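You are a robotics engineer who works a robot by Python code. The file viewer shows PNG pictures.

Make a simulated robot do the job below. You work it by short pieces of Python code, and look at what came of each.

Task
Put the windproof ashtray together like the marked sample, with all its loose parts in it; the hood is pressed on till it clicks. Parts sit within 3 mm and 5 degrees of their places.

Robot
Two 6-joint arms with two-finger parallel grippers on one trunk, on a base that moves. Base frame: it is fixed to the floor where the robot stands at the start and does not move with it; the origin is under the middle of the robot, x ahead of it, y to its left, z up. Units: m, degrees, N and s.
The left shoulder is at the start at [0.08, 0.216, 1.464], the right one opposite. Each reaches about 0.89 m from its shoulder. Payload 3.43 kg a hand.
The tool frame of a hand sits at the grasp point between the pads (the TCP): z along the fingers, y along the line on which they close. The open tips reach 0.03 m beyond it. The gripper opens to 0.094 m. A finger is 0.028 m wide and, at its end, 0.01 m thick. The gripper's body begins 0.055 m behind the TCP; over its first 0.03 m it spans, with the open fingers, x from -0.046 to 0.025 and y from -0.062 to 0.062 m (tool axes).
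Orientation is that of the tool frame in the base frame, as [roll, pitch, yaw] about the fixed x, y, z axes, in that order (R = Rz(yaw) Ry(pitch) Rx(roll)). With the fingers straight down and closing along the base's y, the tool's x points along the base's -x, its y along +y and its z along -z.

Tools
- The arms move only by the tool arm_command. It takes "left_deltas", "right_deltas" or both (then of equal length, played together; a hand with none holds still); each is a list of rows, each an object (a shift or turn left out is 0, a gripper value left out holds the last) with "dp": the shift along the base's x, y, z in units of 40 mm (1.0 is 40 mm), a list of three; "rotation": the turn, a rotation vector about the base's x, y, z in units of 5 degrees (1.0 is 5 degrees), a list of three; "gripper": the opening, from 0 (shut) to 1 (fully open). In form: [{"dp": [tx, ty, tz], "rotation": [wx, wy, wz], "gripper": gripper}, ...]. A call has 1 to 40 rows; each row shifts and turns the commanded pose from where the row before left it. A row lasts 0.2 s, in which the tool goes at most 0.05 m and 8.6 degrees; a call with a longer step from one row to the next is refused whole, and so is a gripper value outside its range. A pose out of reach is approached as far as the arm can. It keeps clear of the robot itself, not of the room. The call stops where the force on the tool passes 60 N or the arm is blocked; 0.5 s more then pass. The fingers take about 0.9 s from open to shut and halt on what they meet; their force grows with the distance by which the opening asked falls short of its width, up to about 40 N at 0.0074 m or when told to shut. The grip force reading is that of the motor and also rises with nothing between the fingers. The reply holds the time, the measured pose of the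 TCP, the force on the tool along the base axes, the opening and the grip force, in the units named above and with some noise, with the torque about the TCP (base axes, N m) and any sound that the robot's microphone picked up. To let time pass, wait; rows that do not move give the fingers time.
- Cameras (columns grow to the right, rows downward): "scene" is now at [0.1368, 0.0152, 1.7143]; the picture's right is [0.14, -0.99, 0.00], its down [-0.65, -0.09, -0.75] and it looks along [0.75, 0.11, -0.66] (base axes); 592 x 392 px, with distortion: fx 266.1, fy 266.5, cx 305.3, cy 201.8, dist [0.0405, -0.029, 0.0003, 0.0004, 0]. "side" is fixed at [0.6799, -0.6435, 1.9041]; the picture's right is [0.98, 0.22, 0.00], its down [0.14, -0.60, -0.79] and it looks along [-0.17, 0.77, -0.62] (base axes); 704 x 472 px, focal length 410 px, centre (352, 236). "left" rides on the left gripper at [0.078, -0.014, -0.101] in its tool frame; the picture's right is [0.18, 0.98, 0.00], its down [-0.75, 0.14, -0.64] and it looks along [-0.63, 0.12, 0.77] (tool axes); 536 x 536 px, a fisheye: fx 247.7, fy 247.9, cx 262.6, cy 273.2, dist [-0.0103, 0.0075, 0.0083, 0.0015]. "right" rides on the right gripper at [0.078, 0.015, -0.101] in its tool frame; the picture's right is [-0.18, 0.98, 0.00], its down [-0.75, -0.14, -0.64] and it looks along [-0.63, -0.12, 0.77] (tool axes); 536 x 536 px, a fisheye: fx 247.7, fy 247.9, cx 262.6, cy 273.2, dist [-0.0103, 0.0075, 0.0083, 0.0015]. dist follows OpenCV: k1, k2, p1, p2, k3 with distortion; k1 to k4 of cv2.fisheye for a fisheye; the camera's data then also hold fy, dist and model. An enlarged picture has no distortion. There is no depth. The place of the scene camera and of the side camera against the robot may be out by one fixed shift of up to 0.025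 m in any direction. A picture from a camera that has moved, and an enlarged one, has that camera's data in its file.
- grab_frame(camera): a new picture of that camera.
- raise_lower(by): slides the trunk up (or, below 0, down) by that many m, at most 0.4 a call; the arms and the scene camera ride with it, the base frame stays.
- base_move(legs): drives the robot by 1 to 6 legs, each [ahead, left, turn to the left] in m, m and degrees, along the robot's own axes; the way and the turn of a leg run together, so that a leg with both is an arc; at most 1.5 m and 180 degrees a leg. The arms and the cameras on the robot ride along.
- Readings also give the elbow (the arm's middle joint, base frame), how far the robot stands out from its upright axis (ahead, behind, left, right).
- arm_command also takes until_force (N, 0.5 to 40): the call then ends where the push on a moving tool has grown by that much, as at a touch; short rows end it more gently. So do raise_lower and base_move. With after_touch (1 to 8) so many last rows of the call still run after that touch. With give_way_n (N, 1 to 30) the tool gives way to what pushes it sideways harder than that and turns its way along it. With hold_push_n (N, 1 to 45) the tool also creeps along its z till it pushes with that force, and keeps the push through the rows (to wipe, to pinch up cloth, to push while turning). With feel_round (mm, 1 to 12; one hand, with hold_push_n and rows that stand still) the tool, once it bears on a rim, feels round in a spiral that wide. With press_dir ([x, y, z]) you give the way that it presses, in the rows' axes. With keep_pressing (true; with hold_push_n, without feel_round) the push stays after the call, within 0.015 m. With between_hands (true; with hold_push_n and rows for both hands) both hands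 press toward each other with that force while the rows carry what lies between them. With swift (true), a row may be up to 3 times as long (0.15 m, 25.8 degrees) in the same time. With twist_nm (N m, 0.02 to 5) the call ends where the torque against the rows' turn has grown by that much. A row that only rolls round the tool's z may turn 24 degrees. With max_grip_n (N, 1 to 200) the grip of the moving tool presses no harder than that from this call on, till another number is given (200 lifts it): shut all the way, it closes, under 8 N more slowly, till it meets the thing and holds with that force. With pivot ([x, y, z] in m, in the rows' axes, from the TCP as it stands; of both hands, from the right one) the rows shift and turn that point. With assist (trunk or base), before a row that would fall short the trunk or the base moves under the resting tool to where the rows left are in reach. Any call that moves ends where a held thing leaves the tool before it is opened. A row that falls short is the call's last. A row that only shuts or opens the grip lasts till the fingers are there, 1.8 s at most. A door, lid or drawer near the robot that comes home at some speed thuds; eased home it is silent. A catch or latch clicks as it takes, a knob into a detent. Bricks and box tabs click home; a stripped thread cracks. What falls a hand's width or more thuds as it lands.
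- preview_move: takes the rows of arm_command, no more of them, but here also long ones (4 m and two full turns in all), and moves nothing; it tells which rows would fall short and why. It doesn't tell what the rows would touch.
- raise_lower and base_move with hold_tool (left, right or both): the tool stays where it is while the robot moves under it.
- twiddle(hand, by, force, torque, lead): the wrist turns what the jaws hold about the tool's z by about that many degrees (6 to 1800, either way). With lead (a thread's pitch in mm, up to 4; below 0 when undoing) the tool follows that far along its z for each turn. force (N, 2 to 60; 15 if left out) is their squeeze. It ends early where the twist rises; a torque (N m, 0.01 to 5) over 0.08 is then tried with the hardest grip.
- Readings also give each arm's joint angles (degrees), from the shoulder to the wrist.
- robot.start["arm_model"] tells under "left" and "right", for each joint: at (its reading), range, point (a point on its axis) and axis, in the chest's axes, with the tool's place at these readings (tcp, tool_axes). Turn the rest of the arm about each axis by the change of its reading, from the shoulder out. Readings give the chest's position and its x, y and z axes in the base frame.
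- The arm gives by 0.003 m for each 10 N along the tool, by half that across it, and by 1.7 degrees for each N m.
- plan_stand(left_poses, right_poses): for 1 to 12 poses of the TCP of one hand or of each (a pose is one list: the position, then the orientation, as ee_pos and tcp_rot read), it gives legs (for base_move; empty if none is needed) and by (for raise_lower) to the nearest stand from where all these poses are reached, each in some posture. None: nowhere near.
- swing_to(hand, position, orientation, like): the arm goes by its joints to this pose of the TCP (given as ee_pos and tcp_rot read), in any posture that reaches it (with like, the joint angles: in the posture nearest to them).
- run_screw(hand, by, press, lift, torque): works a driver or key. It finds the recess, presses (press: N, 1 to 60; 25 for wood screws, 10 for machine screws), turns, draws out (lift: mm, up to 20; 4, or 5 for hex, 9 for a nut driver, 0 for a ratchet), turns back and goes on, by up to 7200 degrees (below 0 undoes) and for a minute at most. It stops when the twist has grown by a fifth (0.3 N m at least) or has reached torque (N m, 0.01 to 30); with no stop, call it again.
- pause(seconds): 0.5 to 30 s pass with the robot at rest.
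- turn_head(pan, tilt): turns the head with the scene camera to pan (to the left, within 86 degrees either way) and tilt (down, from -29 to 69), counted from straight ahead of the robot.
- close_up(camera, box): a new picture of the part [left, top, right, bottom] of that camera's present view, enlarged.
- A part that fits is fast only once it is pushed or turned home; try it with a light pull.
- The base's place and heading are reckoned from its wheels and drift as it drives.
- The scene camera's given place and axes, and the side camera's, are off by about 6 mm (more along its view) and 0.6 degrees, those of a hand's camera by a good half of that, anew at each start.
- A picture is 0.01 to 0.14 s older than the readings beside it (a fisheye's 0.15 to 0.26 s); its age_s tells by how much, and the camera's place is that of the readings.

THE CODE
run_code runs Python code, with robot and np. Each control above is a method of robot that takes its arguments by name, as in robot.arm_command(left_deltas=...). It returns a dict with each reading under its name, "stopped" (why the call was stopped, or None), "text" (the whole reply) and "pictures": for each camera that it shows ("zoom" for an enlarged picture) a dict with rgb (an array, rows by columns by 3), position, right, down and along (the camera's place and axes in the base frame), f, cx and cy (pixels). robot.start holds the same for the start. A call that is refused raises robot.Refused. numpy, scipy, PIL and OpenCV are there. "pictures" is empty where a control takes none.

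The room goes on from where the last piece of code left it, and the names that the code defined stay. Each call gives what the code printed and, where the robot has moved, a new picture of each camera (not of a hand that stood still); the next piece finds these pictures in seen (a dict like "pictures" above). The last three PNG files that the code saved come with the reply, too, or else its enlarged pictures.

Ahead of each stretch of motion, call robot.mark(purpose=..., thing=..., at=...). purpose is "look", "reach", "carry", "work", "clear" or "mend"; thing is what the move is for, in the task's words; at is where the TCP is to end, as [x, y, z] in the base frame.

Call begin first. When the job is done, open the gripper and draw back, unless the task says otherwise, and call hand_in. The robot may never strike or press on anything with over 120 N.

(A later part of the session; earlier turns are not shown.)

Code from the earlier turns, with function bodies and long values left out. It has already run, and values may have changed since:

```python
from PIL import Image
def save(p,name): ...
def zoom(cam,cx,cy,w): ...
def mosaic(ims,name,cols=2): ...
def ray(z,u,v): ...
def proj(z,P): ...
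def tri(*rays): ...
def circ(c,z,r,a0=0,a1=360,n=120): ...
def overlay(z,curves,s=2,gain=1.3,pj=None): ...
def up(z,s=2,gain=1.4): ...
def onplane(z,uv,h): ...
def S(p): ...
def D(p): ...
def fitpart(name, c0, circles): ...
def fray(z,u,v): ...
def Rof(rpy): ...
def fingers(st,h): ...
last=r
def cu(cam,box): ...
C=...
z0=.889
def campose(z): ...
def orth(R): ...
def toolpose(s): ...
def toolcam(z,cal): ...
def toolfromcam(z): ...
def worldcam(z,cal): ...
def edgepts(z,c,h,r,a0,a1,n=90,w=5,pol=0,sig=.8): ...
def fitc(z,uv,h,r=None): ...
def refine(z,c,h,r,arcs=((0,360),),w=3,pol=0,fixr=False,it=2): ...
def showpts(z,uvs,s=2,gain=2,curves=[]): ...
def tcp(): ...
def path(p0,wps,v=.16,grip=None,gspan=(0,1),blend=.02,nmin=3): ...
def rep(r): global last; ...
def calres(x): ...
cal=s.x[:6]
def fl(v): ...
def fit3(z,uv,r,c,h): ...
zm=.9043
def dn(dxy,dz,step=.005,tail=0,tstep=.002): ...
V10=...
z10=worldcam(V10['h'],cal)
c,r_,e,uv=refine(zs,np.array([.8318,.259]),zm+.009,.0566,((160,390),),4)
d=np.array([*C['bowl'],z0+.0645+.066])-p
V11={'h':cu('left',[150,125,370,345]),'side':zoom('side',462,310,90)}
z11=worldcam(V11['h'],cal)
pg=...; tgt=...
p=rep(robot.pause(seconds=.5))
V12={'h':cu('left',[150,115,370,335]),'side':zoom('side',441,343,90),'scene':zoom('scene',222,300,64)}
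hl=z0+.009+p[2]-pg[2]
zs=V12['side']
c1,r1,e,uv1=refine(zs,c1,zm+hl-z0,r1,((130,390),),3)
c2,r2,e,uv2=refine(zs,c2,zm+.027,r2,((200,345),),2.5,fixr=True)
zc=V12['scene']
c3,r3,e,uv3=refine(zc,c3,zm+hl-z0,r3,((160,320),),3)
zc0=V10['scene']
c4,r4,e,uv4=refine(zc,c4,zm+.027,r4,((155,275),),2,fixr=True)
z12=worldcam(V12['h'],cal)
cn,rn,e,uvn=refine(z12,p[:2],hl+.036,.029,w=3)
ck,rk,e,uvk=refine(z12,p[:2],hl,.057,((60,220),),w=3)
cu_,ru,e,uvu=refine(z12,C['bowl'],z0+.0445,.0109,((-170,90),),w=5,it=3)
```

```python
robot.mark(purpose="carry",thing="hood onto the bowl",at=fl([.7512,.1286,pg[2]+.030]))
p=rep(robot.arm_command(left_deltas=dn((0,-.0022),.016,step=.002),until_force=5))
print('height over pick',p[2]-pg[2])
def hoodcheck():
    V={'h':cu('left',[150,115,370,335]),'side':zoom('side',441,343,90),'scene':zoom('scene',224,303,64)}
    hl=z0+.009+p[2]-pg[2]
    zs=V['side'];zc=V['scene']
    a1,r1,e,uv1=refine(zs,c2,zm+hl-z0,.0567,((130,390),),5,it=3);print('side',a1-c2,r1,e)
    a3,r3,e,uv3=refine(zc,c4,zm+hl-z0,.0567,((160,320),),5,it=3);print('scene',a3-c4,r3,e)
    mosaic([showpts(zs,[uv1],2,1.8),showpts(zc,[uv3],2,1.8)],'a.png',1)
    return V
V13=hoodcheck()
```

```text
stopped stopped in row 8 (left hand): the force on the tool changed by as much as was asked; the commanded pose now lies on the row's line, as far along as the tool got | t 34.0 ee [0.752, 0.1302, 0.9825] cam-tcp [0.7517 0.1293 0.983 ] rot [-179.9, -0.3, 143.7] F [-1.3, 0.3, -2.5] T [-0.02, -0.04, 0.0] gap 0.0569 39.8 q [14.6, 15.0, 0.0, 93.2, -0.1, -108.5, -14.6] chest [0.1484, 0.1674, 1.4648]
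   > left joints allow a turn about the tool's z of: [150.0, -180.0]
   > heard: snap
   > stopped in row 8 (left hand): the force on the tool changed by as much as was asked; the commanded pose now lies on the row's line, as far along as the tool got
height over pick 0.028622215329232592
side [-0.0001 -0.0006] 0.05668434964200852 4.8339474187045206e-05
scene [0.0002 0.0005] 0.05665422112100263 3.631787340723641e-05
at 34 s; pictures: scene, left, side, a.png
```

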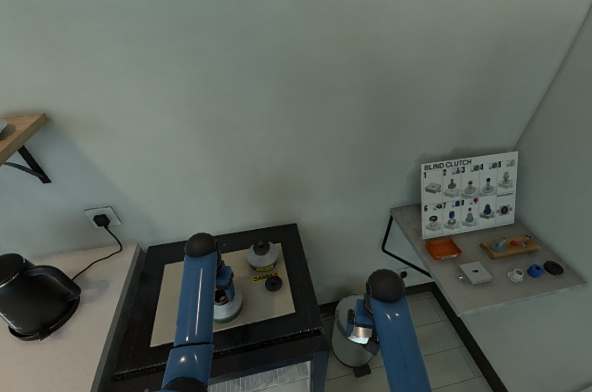

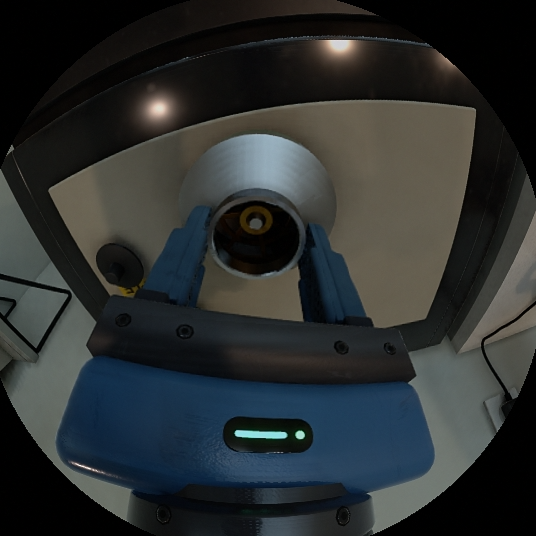

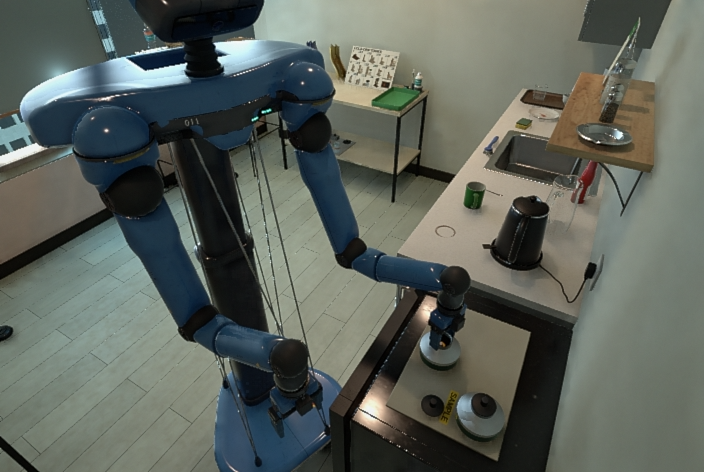

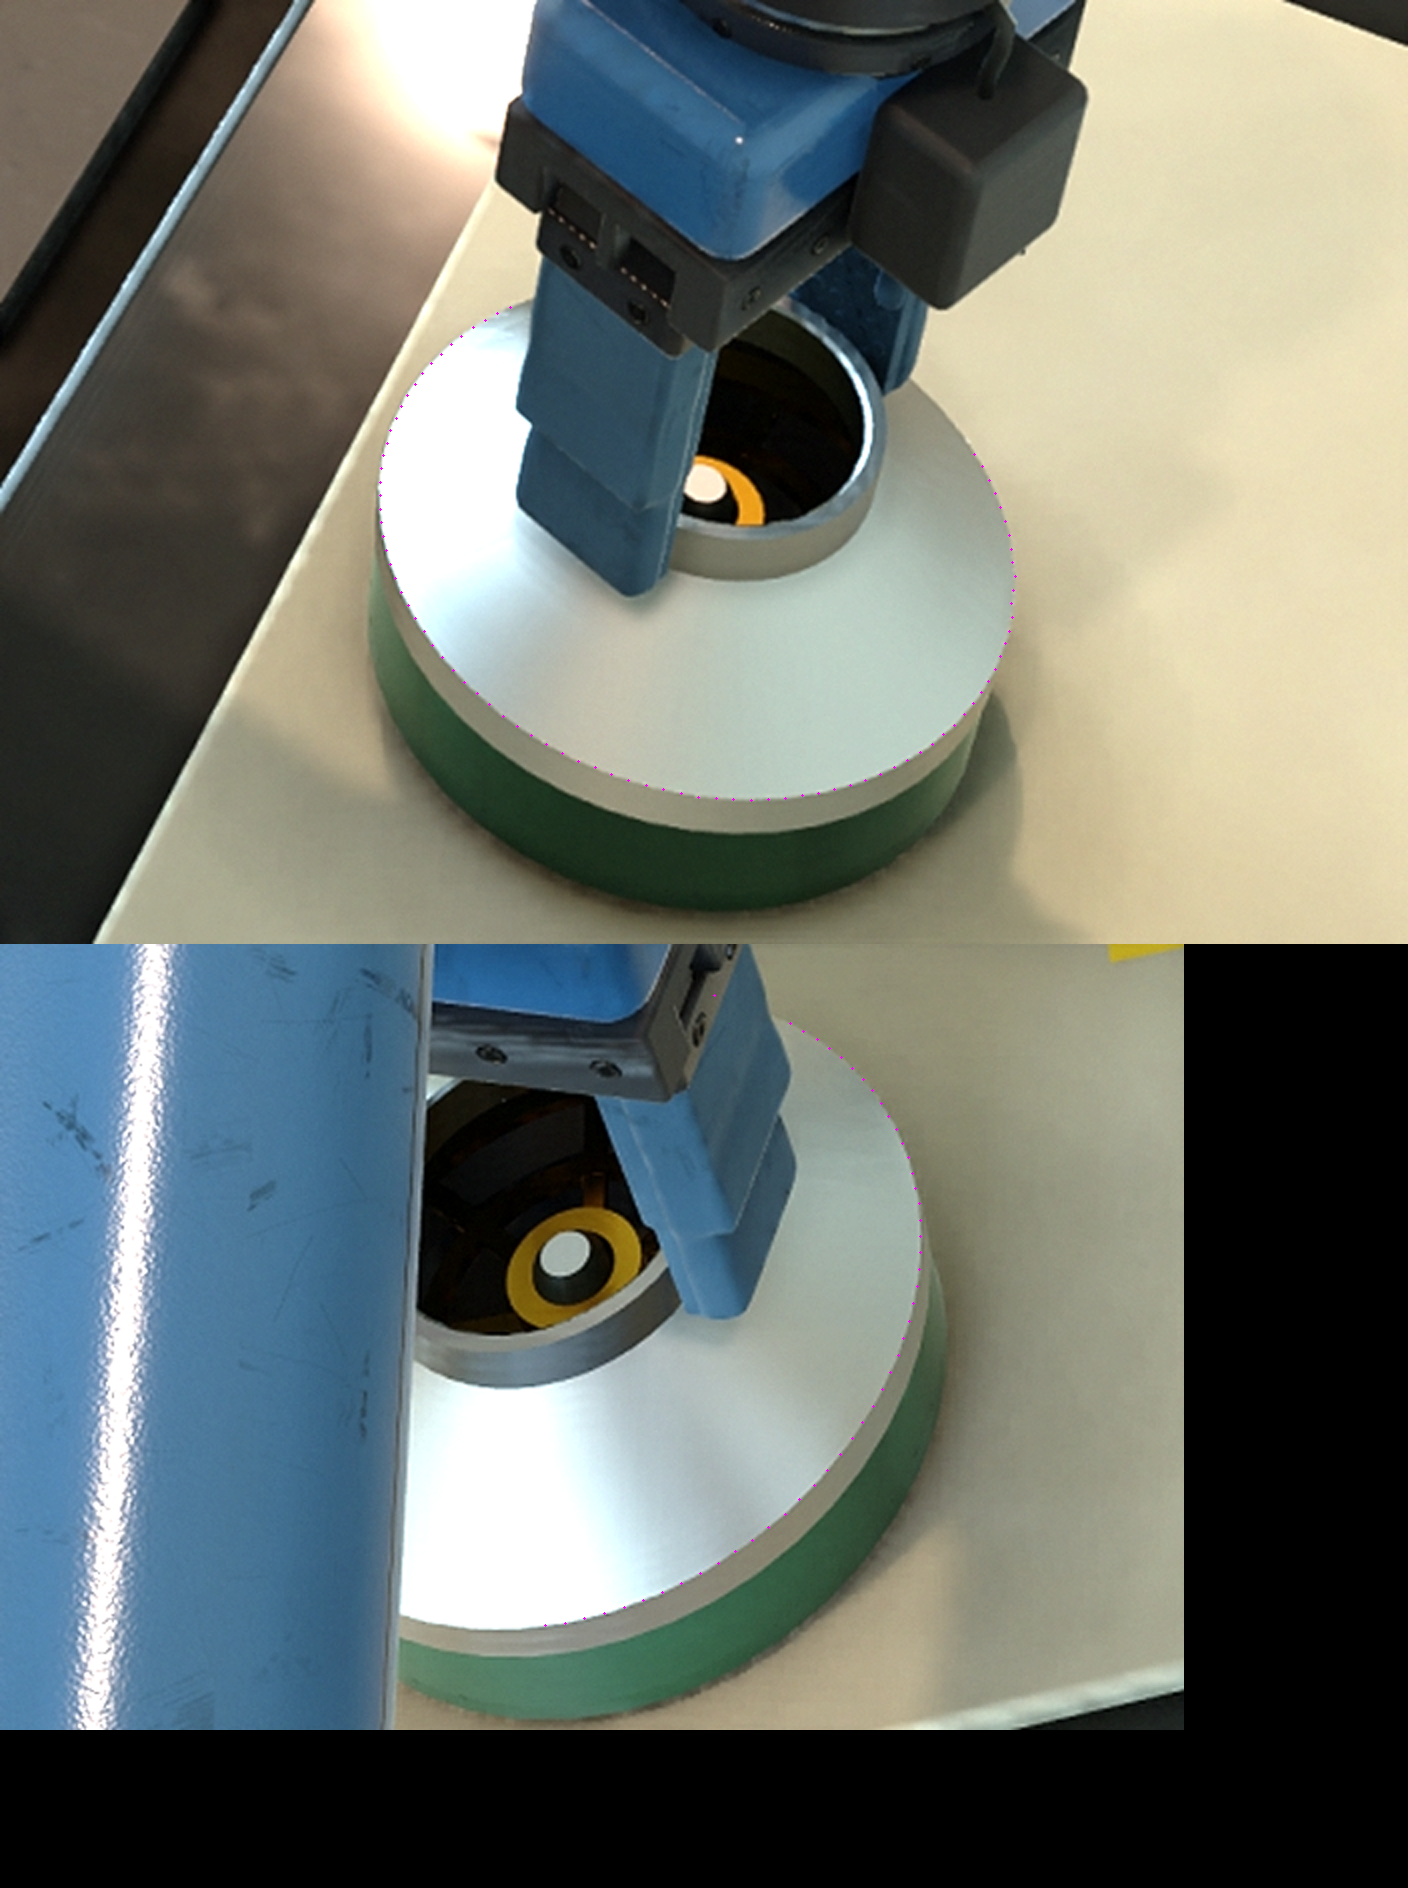

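```python
robot.mark(purpose="work",thing="hood: press home on the bowl",at=fl([p[0],p[1],p[2]-.001]))
p=rep(robot.arm_command(left_deltas=dn((0,0),.006,step=.0015)+[{},{}],until_force=20))
pp=p.copy();F=last['left_wrist_force'][2]
print('height over pick',p[2]-pg[2])
Vp=zoom('side',441,343,90)
robot.mark(purpose="work",thing="hood: light pull to check the click",at=fl([p[0],p[1],p[2]+.004]))
upz=max(F,0)*.0003+.0055
p=rep(robot.arm_command(left_deltas=[{'dp':[0,0,upz/4/.04]}]*4+[{},{},{}]))
print('lift',p[2]-pp[2])
Vq=zoom('side',441,343,90)
for z in (V13['side'],Vp,Vq):
    print('bowl foot',refine(z,c2,zm+.001,.0555,((215,330),),8,fixr=True,it=3)[0],'hood',refine(z,c2,zm+.0365,.0567,((150,380),),10,fixr=True,it=3)[0])
mosaic([up(Vp,1,1.8),up(Vq,1,1.8)],'a.png')
```

```text
stopped None | t 35.4 ee [0.7519, 0.1301, 0.9825] cam-tcp [0.7517 0.1292 0.983 ] rot [-179.9, -0.3, 143.7] F [0.4, 3.6, 8.9] T [0.06, 0.13, -0.01] gap 0.0569 40.1 q [14.6, 15.2, 0.0, 92.9, -0.1, -108.3, -14.6] chest [0.1487, 0.1682, 1.4637]
   > left_mean force: [0.37, 3.54, 8.56]
   > left joints allow a turn about the tool's z of: [150.0, -180.0]
height over pick 0.028653704694784343
stopped None | t 36.9 ee [0.752, 0.1297, 0.9827] cam-tcp [0.7517 0.1281 0.9826] rot [179.9, -0.4, 143.7] F [0.0, 1.6, -6.6] T [0.05, -0.02, 0.03] gap 0.0569 39.6 q [14.5, 15.0, 0.0, 93.3, -0.2, -108.6, -14.5] chest [0.151, 0.1676, 1.4636]
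   > left_mean force: [0.02, 1.67, -6.29]
   > left joints allow a turn about the tool's z of: [150.0, -180.0]
lift -0.0003670046152698392
bowl foot [0.765  0.1179] hood [0.7648 0.1176]
bowl foot [0.765  0.1178] hood [0.7648 0.1175]
bowl foot [0.765  0.1176] hood [0.7649 0.1173]
at 37 s; pictures: scene, side, a.png
```

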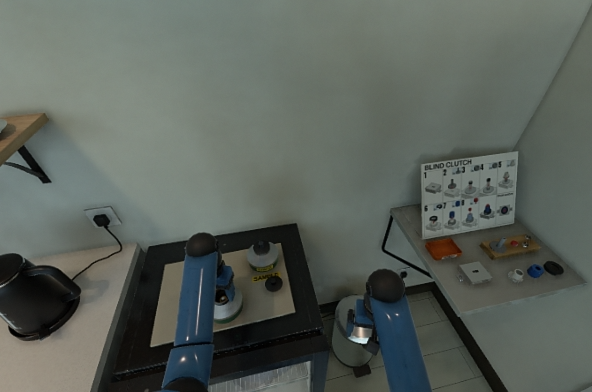

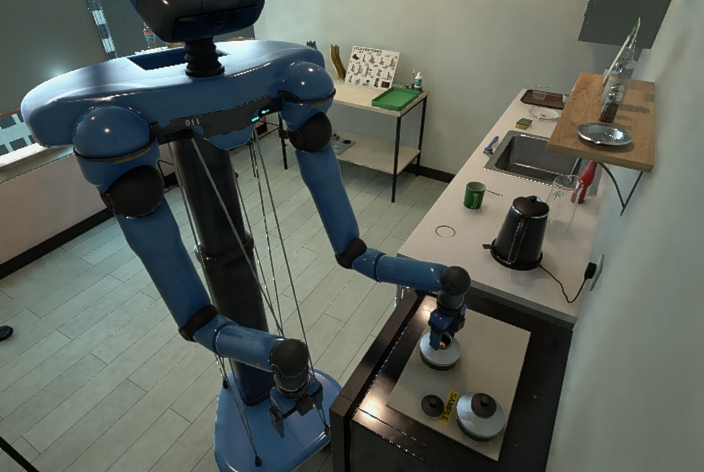

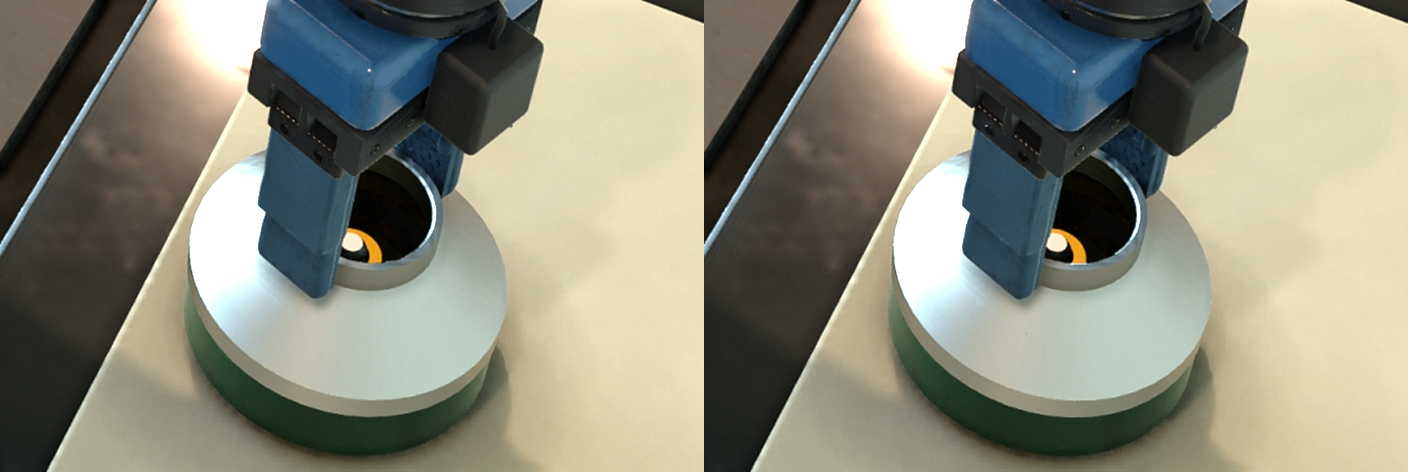

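```python
zc_=worldcam(cu('left',[80,225,160,305]),cal)
C['cap']=np.array([.7458,-.0364])
print('cap',refine(zc_,C['cap'],z0+.0095,.0298,((0,360),),10,it=3)[:3])
robot.mark(purpose="clear",thing="hood on the bowl",at=fl(p))
p=rep(robot.arm_command(left_deltas=[{'dp':[0,0,-.003/.04]},{'gripper':.78}]))
tgt=[*C['cap'],z0+.068]
robot.mark(purpose="reach",thing="cap (loose black lid)",at=fl([*C['cap'],z0+.045]))
rows=path(p,[[p[0],p[1],z0+.123],[*C['cap'],z0+.12],tgt],v=.19,blend=.018,grip=.42,gspan=(.4,1))+[{},{}]
print(robot.preview_move(left_deltas=rows)['text'])
p=rep(robot.arm_command(left_deltas=rows))
V14={'h':cu('left',[195,150,325,280]),'side':zoom('side',432,398,90),'sideb':zoom('side',441,343,90),'scene':zoom('scene',222,300,64)}
z14=worldcam(V14['h'],cal)
Image.fromarray(overlay(z14,[circ(C['cap'],z0+.0095,.0298),circ(C['cap'],z0+.0275,.009,n=40)],2,2.5)).save('a.png')
mosaic([up(V14['side'],1,1.8),up(V14['scene'],1,1.8),up(V14['sideb'],1,1.8)],'b.png')
```

```text
cap (array([ 0.7466, -0.0361]), np.float64(0.0310458858284277), np.float64(0.00016873505307671635))
stopped None | t 38.0 ee [0.7507, 0.1268, 0.9819] cam-tcp [0.7514 0.1272 0.9826] rot [180.0, 0.0, 143.6] F [-0.3, 0.4, -0.1] T [-0.01, -0.01, 0.01] gap 0.073 0.0 q [14.4, 14.9, 0.0, 93.3, 0.0, -108.2, -14.4] chest [0.1492, 0.1662, 1.4633]
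   > left joints allow a turn about the tool's z of: [150.0, -180.0]
every row is in reach
stopped None | t 40.4 ee [0.7455, -0.0362, 0.9571] cam-tcp [ 0.7467 -0.036   0.9573] rot [179.9, 0.0, 143.8] F [-0.1, -0.4, 0.6] T [-0.03, -0.01, -0.02] gap 0.0399 0.1 q [-2.7, 27.7, 0.0, 69.3, -0.1, -97.0, 2.7] chest [0.1493, 0.1661, 1.4633]
   > left_mean force: [-0.16, 0.13, 0.12]
   > left joints allow a turn about the tool's z of: [170.0, -170.0]
at 40 s; pictures: scene, left, side, a.png, b.png
```

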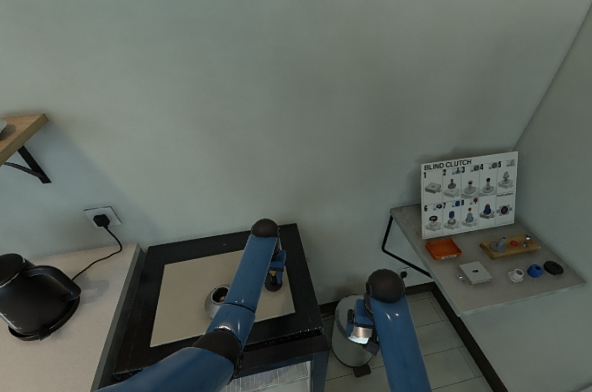

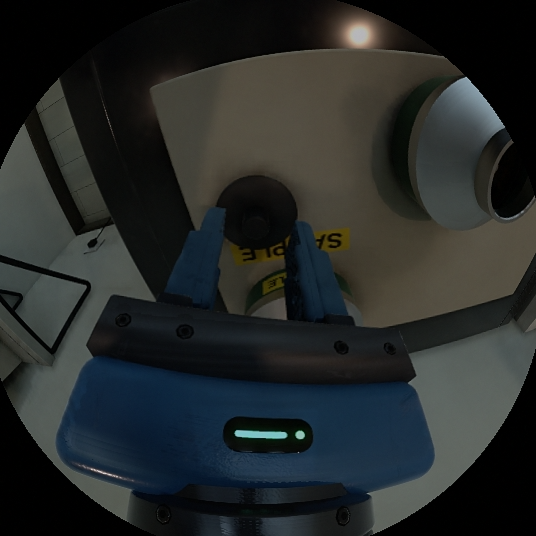

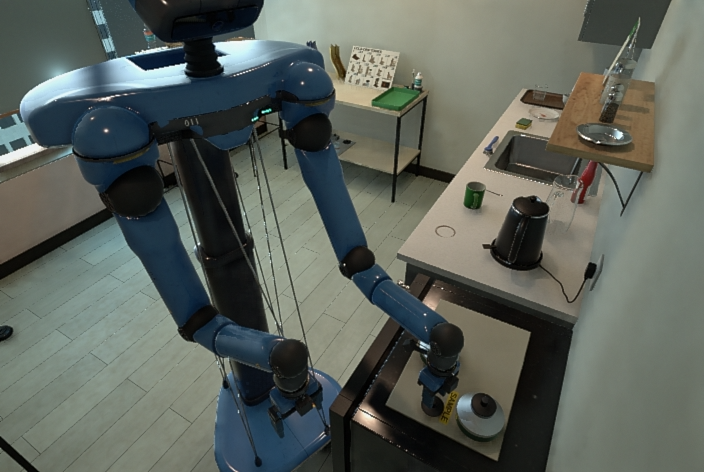

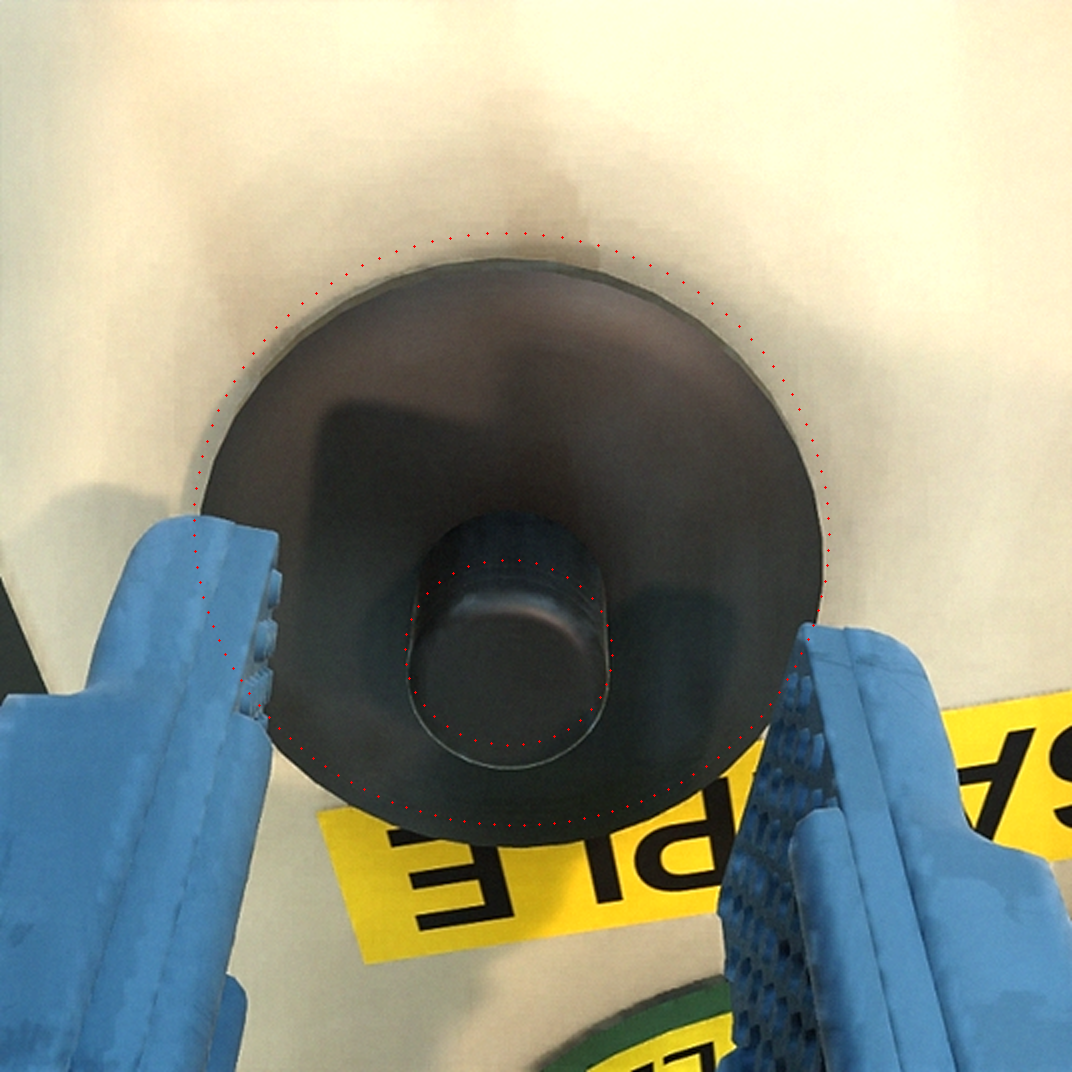

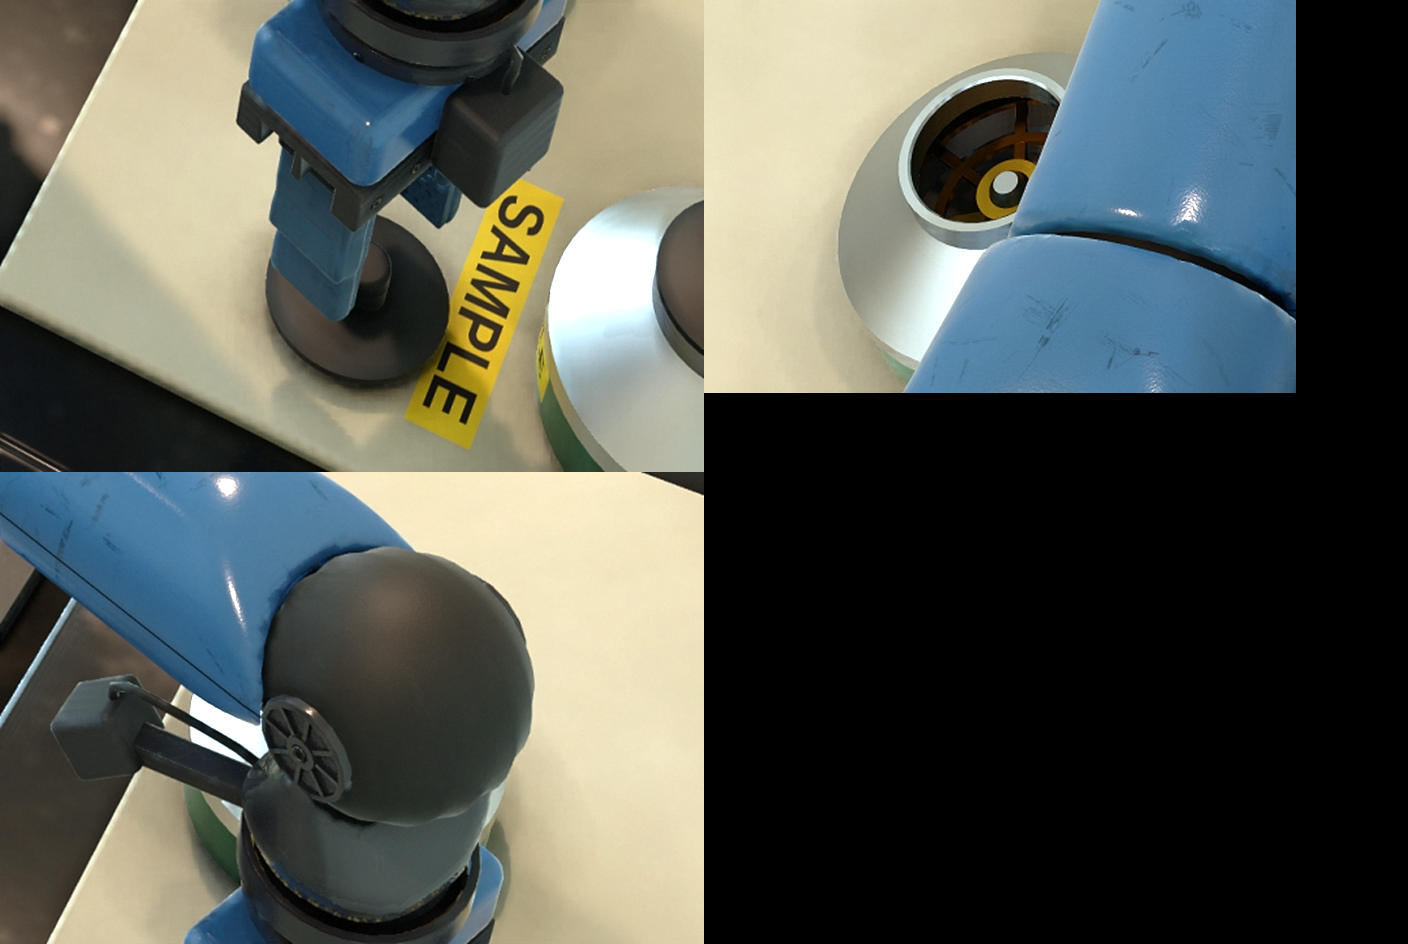

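```python
c,r_,e=fitc(z14,S([(202,510),(823,560),(510,259),(520,846)]),z0+.009);cc,r_,e,uv=refine(z14,c,z0+.009,r_,((50,220),(-80,0)),w=2);print(cc,r_,e,fit3(z14,uv,.0298,cc,z0))
assert np.linalg.norm(cc-C['cap'])<.004
C['cap']=cc
cbw=np.array([.7510,.1286])
print(robot.preview_move(left_deltas=[{'dp':list((np.array([*cbw,z0+.0445+.084])-p)/.04)}])['text'])
tgt=[*cc,z0+.0445]
robot.mark(purpose="reach",thing="cap (loose black lid)",at=fl(tgt))
p=rep(robot.arm_command(left_deltas=path(p,[tgt],v=.06)+[{'gripper':0.0}],max_grip_n=25))
V15={'h':cu('left',[185,150,335,300])}
if .013<last['left_finger_gap']<.02:
    pg=p.copy()
    tgt=[*cbw,pg[2]+.081]
    robot.mark(purpose="carry",thing="cap onto the hood's neck",at=fl([*cbw,pg[2]+.066]))
    rows=path(p,[[p[0],p[1],pg[2]+.093],tgt],v=.18,blend=.035)+[{},{}]
    print(robot.preview_move(left_deltas=rows)['text'])
    p=rep(robot.arm_command(left_deltas=rows))
    V16={'h':cu('left',[150,115,370,335]),'side':zoom('side',441,340,90),'scene':zoom('scene',222,300,64)}
    Image.fromarray(overlay(worldcam(V16['h'],cal),[circ(cbw,z0+.0365,.0567),circ(cbw,z0+.0725,.0289),circ(p[:2],z0+.009+p[2]-pg[2],.0298)],2,2.)).save('b.png')
    mosaic([up(V16['side'],2,1.8),up(V16['scene'],2,1.8)],'c.png',1)
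```

```text
[ 0.7486 -0.0379] 0.029793694429152074 3.912687877012308e-05 [ 0.7486 -0.038   0.898 ]
every row is in reach
stopped None | t 42.7 ee [0.7489, -0.0381, 0.9321] cam-tcp [ 0.7482 -0.0376  0.933 ] rot [179.9, -0.3, 143.7] F [-0.6, -0.1, 0.0] T [0.02, 0.01, -0.01] gap 0.0167 22.1 q [-2.7, 28.6, 0.0, 63.5, 0.0, -92.2, 2.8] chest [0.1495, 0.1664, 1.4633]
   > left joints allow a turn about the tool's z of: [170.0, -170.0]
every row is in reach
stopped None | t 45.3 ee [0.7507, 0.1284, 1.0137] cam-tcp [0.7509 0.1276 1.0131] rot [-180.0, -0.2, 143.7] F [-0.7, 0.6, -0.3] T [-0.03, -0.02, 0.03] gap 0.0166 23.0 q [14.5, 16.0, 0.0, 97.6, -0.1, -113.7, -14.5] chest [0.1494, 0.1664, 1.4633]
   > left_mean force: [-0.44, 0.26, -0.22]
   > left joints allow a turn about the tool's z of: [150.0, -180.0]
at 45 s; pictures: scene, left, side, b.png, c.png
```

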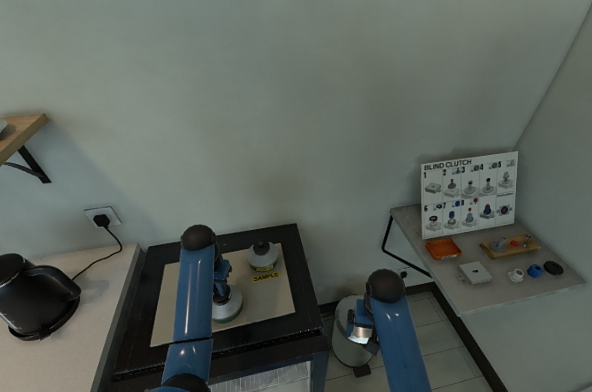

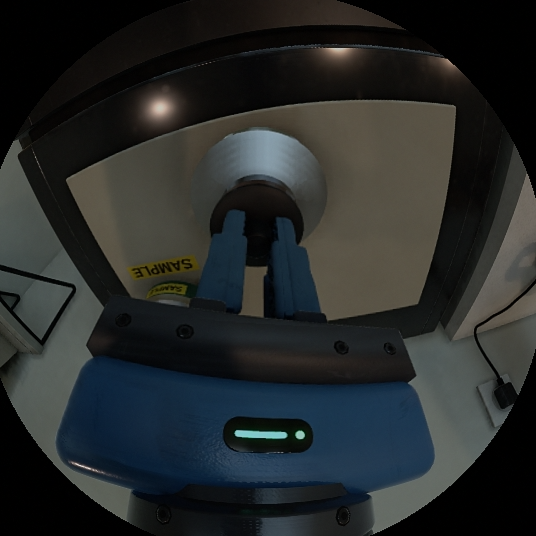

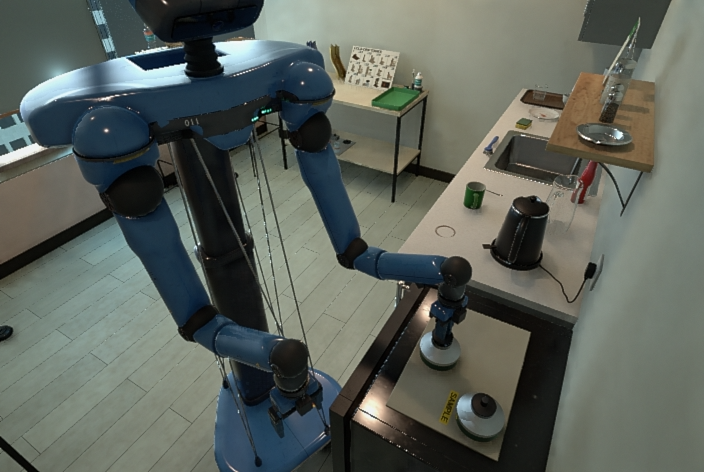

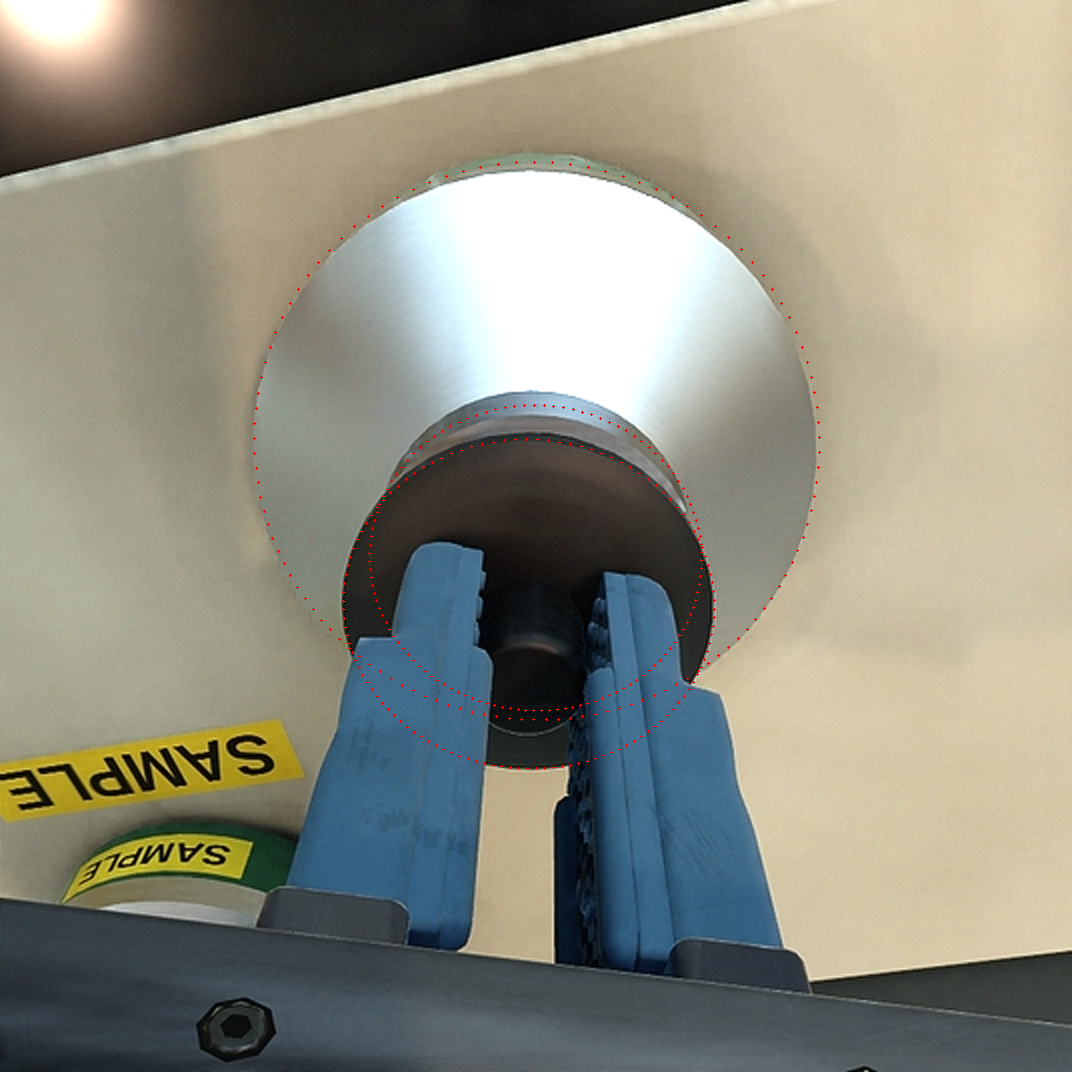

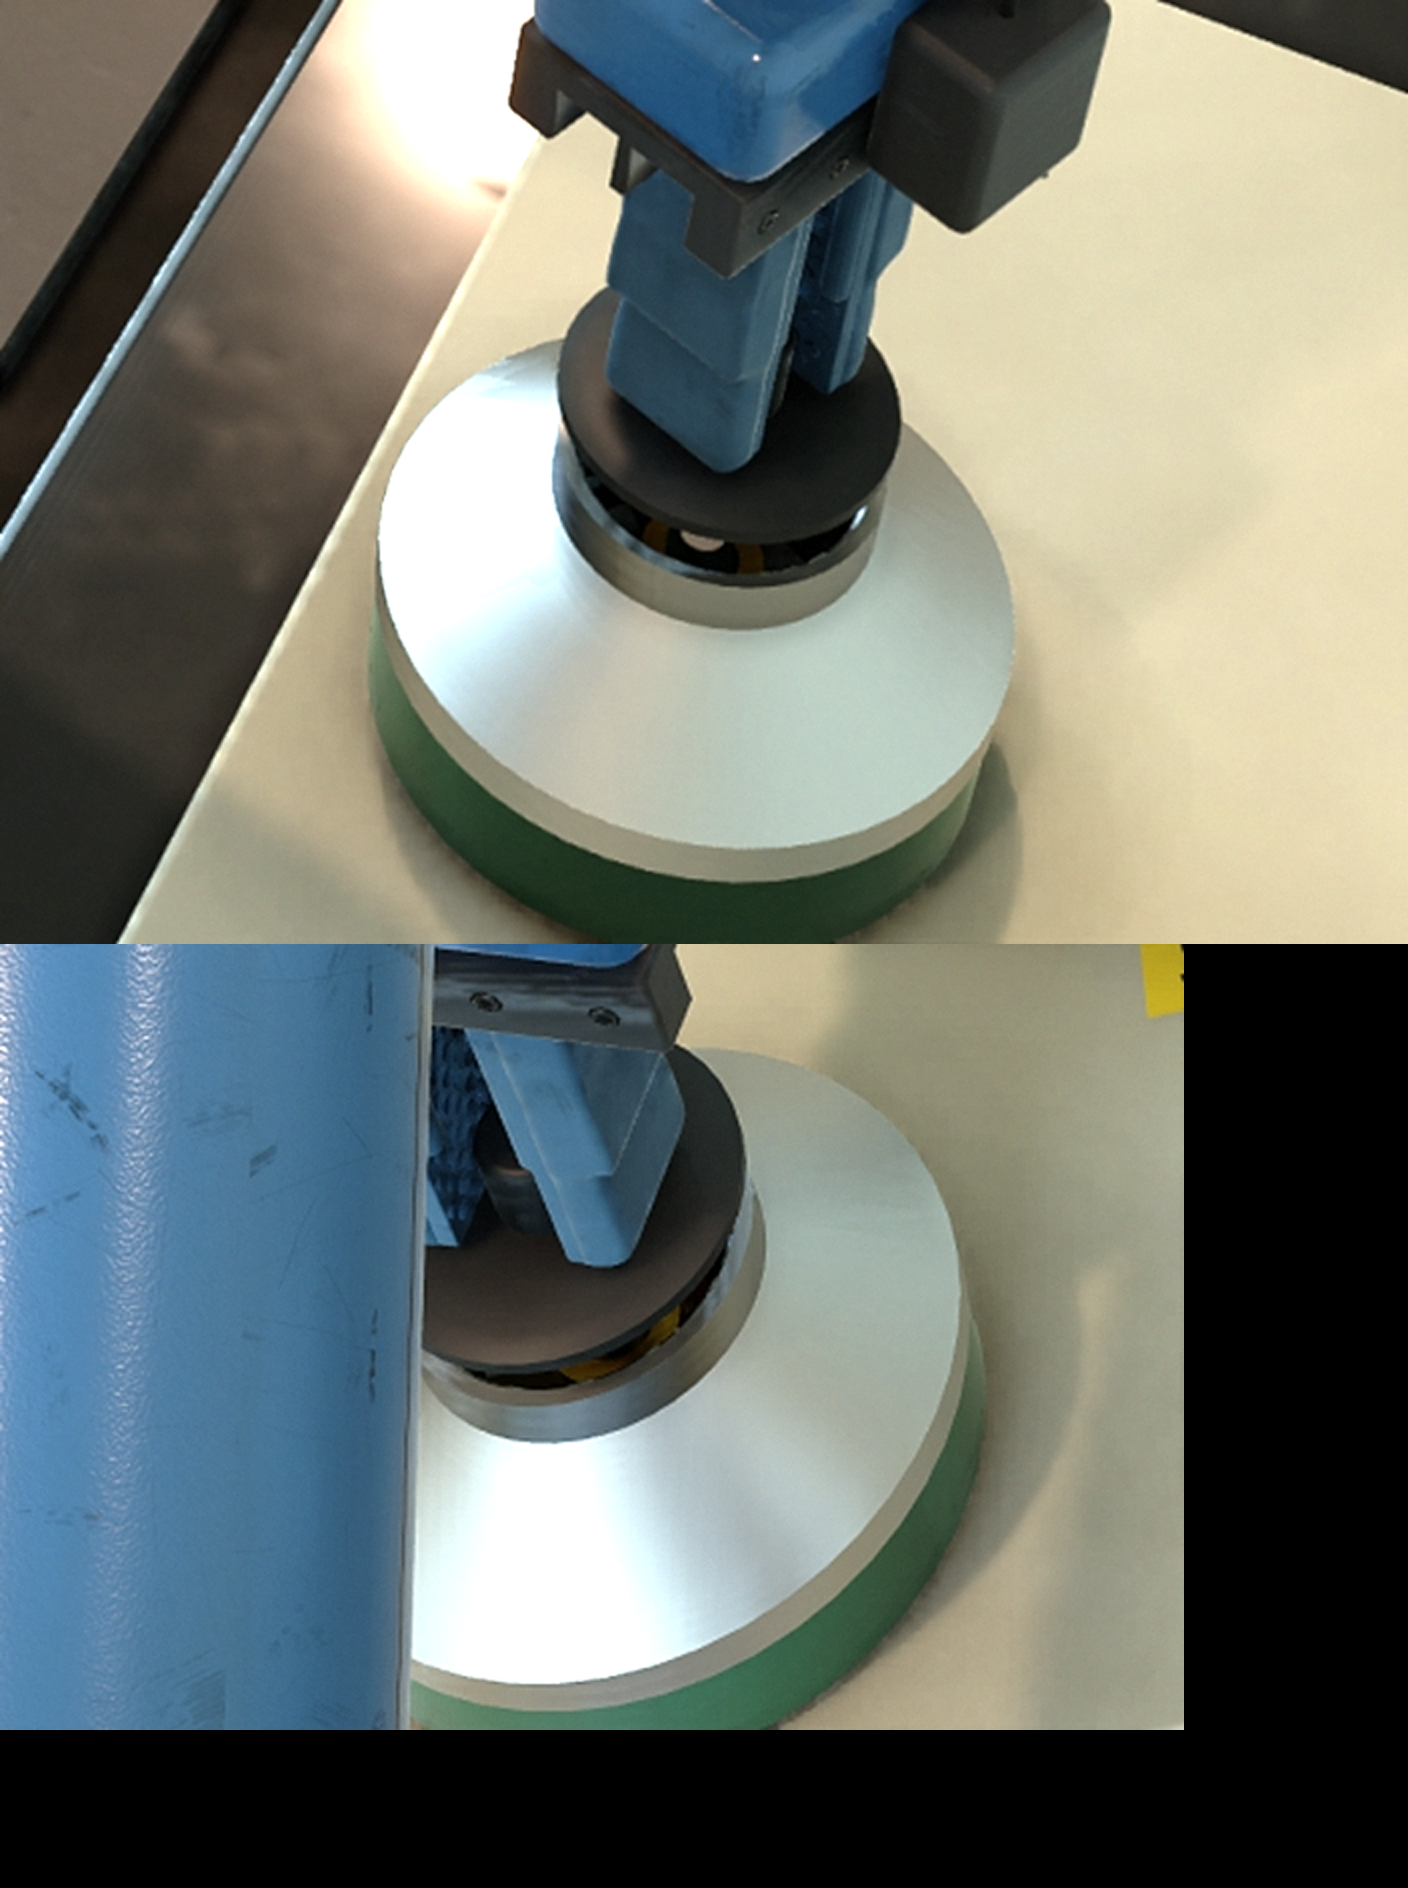

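```python
hl=.009+p[2]-pg[2]
z16=worldcam(V16['h'],cal)
a1=refine(z16,cbw,z0+.0365,.0567,((30,120),(170,250)),5,it=3);a2=refine(z16,p[:2],z0+hl,.0298,((30,100),(190,240),(-45,-30)),3)
print('hand',a1[:3],a2[:3],a1[0]-a2[0],fit3(z16,a1[3],.0567,a1[0],z0))
zs=V16['side'];zc=V16['scene']
b1=refine(zs,c2,zm+.0365,.0567,((130,390),),4);b2=refine(zs,c2,zm+hl,.0298,((150,200),(-30,40)),4,fixr=True,it=3)
print('side',b1[:3],b2[:3],b1[0]-b2[0])
d1=refine(zc,c4,zm+.0365,.0567,((150,310),),5,it=3);d2=refine(zc,d1[0],zm+hl,.0298,((240,305),),4,fixr=True,it=3)
print('scene',d1[:3],d2[:3],d1[0]-d2[0])
mosaic([showpts(zs,[b1[3],b2[3]],1),showpts(zc,[d1[3],d2[3]],1),showpts(z16,[a1[3],a2[3]],1)],'a.png')
```

```text
hand (array([0.752 , 0.1276]), np.float64(0.05671992907424716), np.float64(6.412449210624338e-06)) (array([0.7508, 0.1274]), np.float64(0.029837395511553472), np.float64(3.755608884695519e-05)) [0.0012 0.0002] [0.752  0.1276 0.9256]
side (array([0.7649, 0.1173]), np.float64(0.05676061686476952), np.float64(4.7347486657082355e-05)) (array([0.7638, 0.1167]), np.float64(0.0298), np.float64(5.046703501399019e-05)) [0.0011 0.0005]
scene (array([0.7609, 0.1197]), np.float64(0.0566438096729963), np.float64(3.4139542005869744e-05)) (array([0.7585, 0.1196]), np.float64(0.029800000000002567), np.float64(0.0001302372026518936)) [0.0024 0.0001]
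at 45 s; pictures: a.png
```

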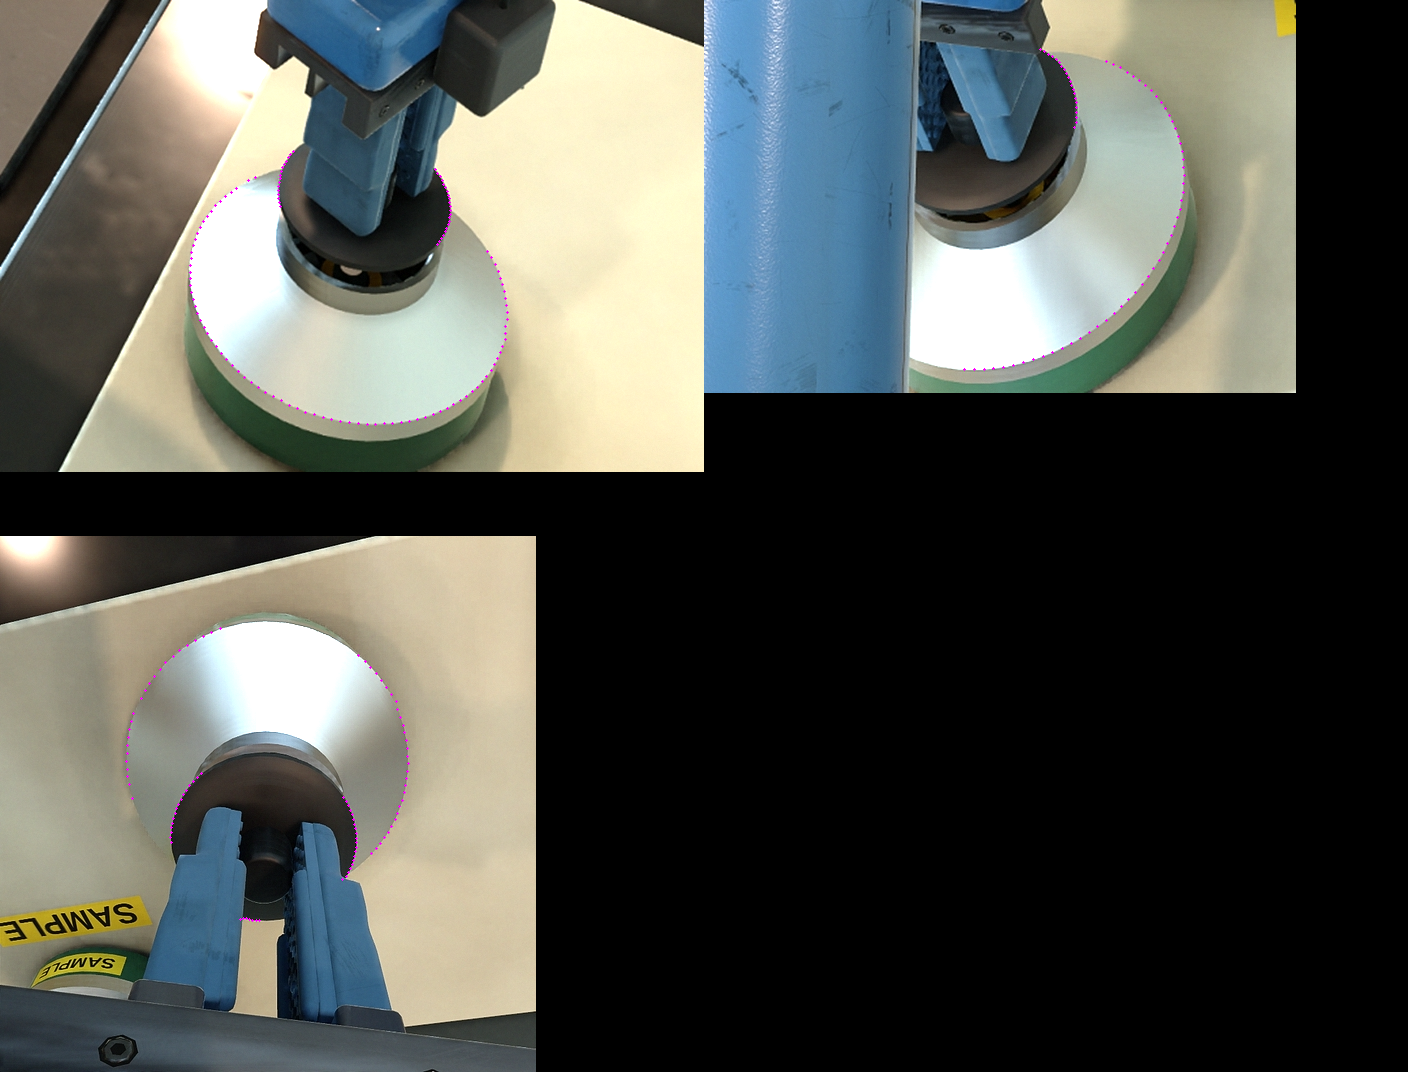

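```python
robot.mark(purpose="carry",thing="cap onto the hood's neck",at=fl([p[0]+.0012,p[1]+.0003,pg[2]+.066]))
p=rep(robot.arm_command(left_deltas=dn((.0012,.0003),.021,step=.004,tail=.010),until_force=4))
print('height over pick',p[2]-pg[2])
V17={'h':cu('left',[150,115,370,335]),'side':zoom('side',441,343,90),'scene':zoom('scene',222,302,64)}
mosaic([up(V17['side'],1,1.8),up(V17['scene'],1,1.8),up(V17['h'],1,2)],'a.png')
```

```text
stopped stopped in row 6 (left hand): the force on the tool changed by as much as was asked; the commanded pose now lies on the row's line, as far along as the tool got | t 47.0 ee [0.7523, 0.1285, 0.9992] cam-tcp [0.7529 0.1271 0.9997] rot [179.9, -0.2, 143.7] F [-0.8, 1.0, 1.3] T [-0.01, 0.01, 0.04] gap 0.0166 23.1 q [14.6, 15.6, 0.0, 95.6, -0.1, -111.2, -14.6] chest [0.1493, 0.1664, 1.4633]
   > left joints allow a turn about the tool's z of: [150.0, -180.0]
   > stopped in row 6 (left hand): the force on the tool changed by as much as was asked; the commanded pose now lies on the row's line, as far along as the tool got
height over pick 0.06675035229858162
at 47 s; pictures: scene, left, side, a.png
```

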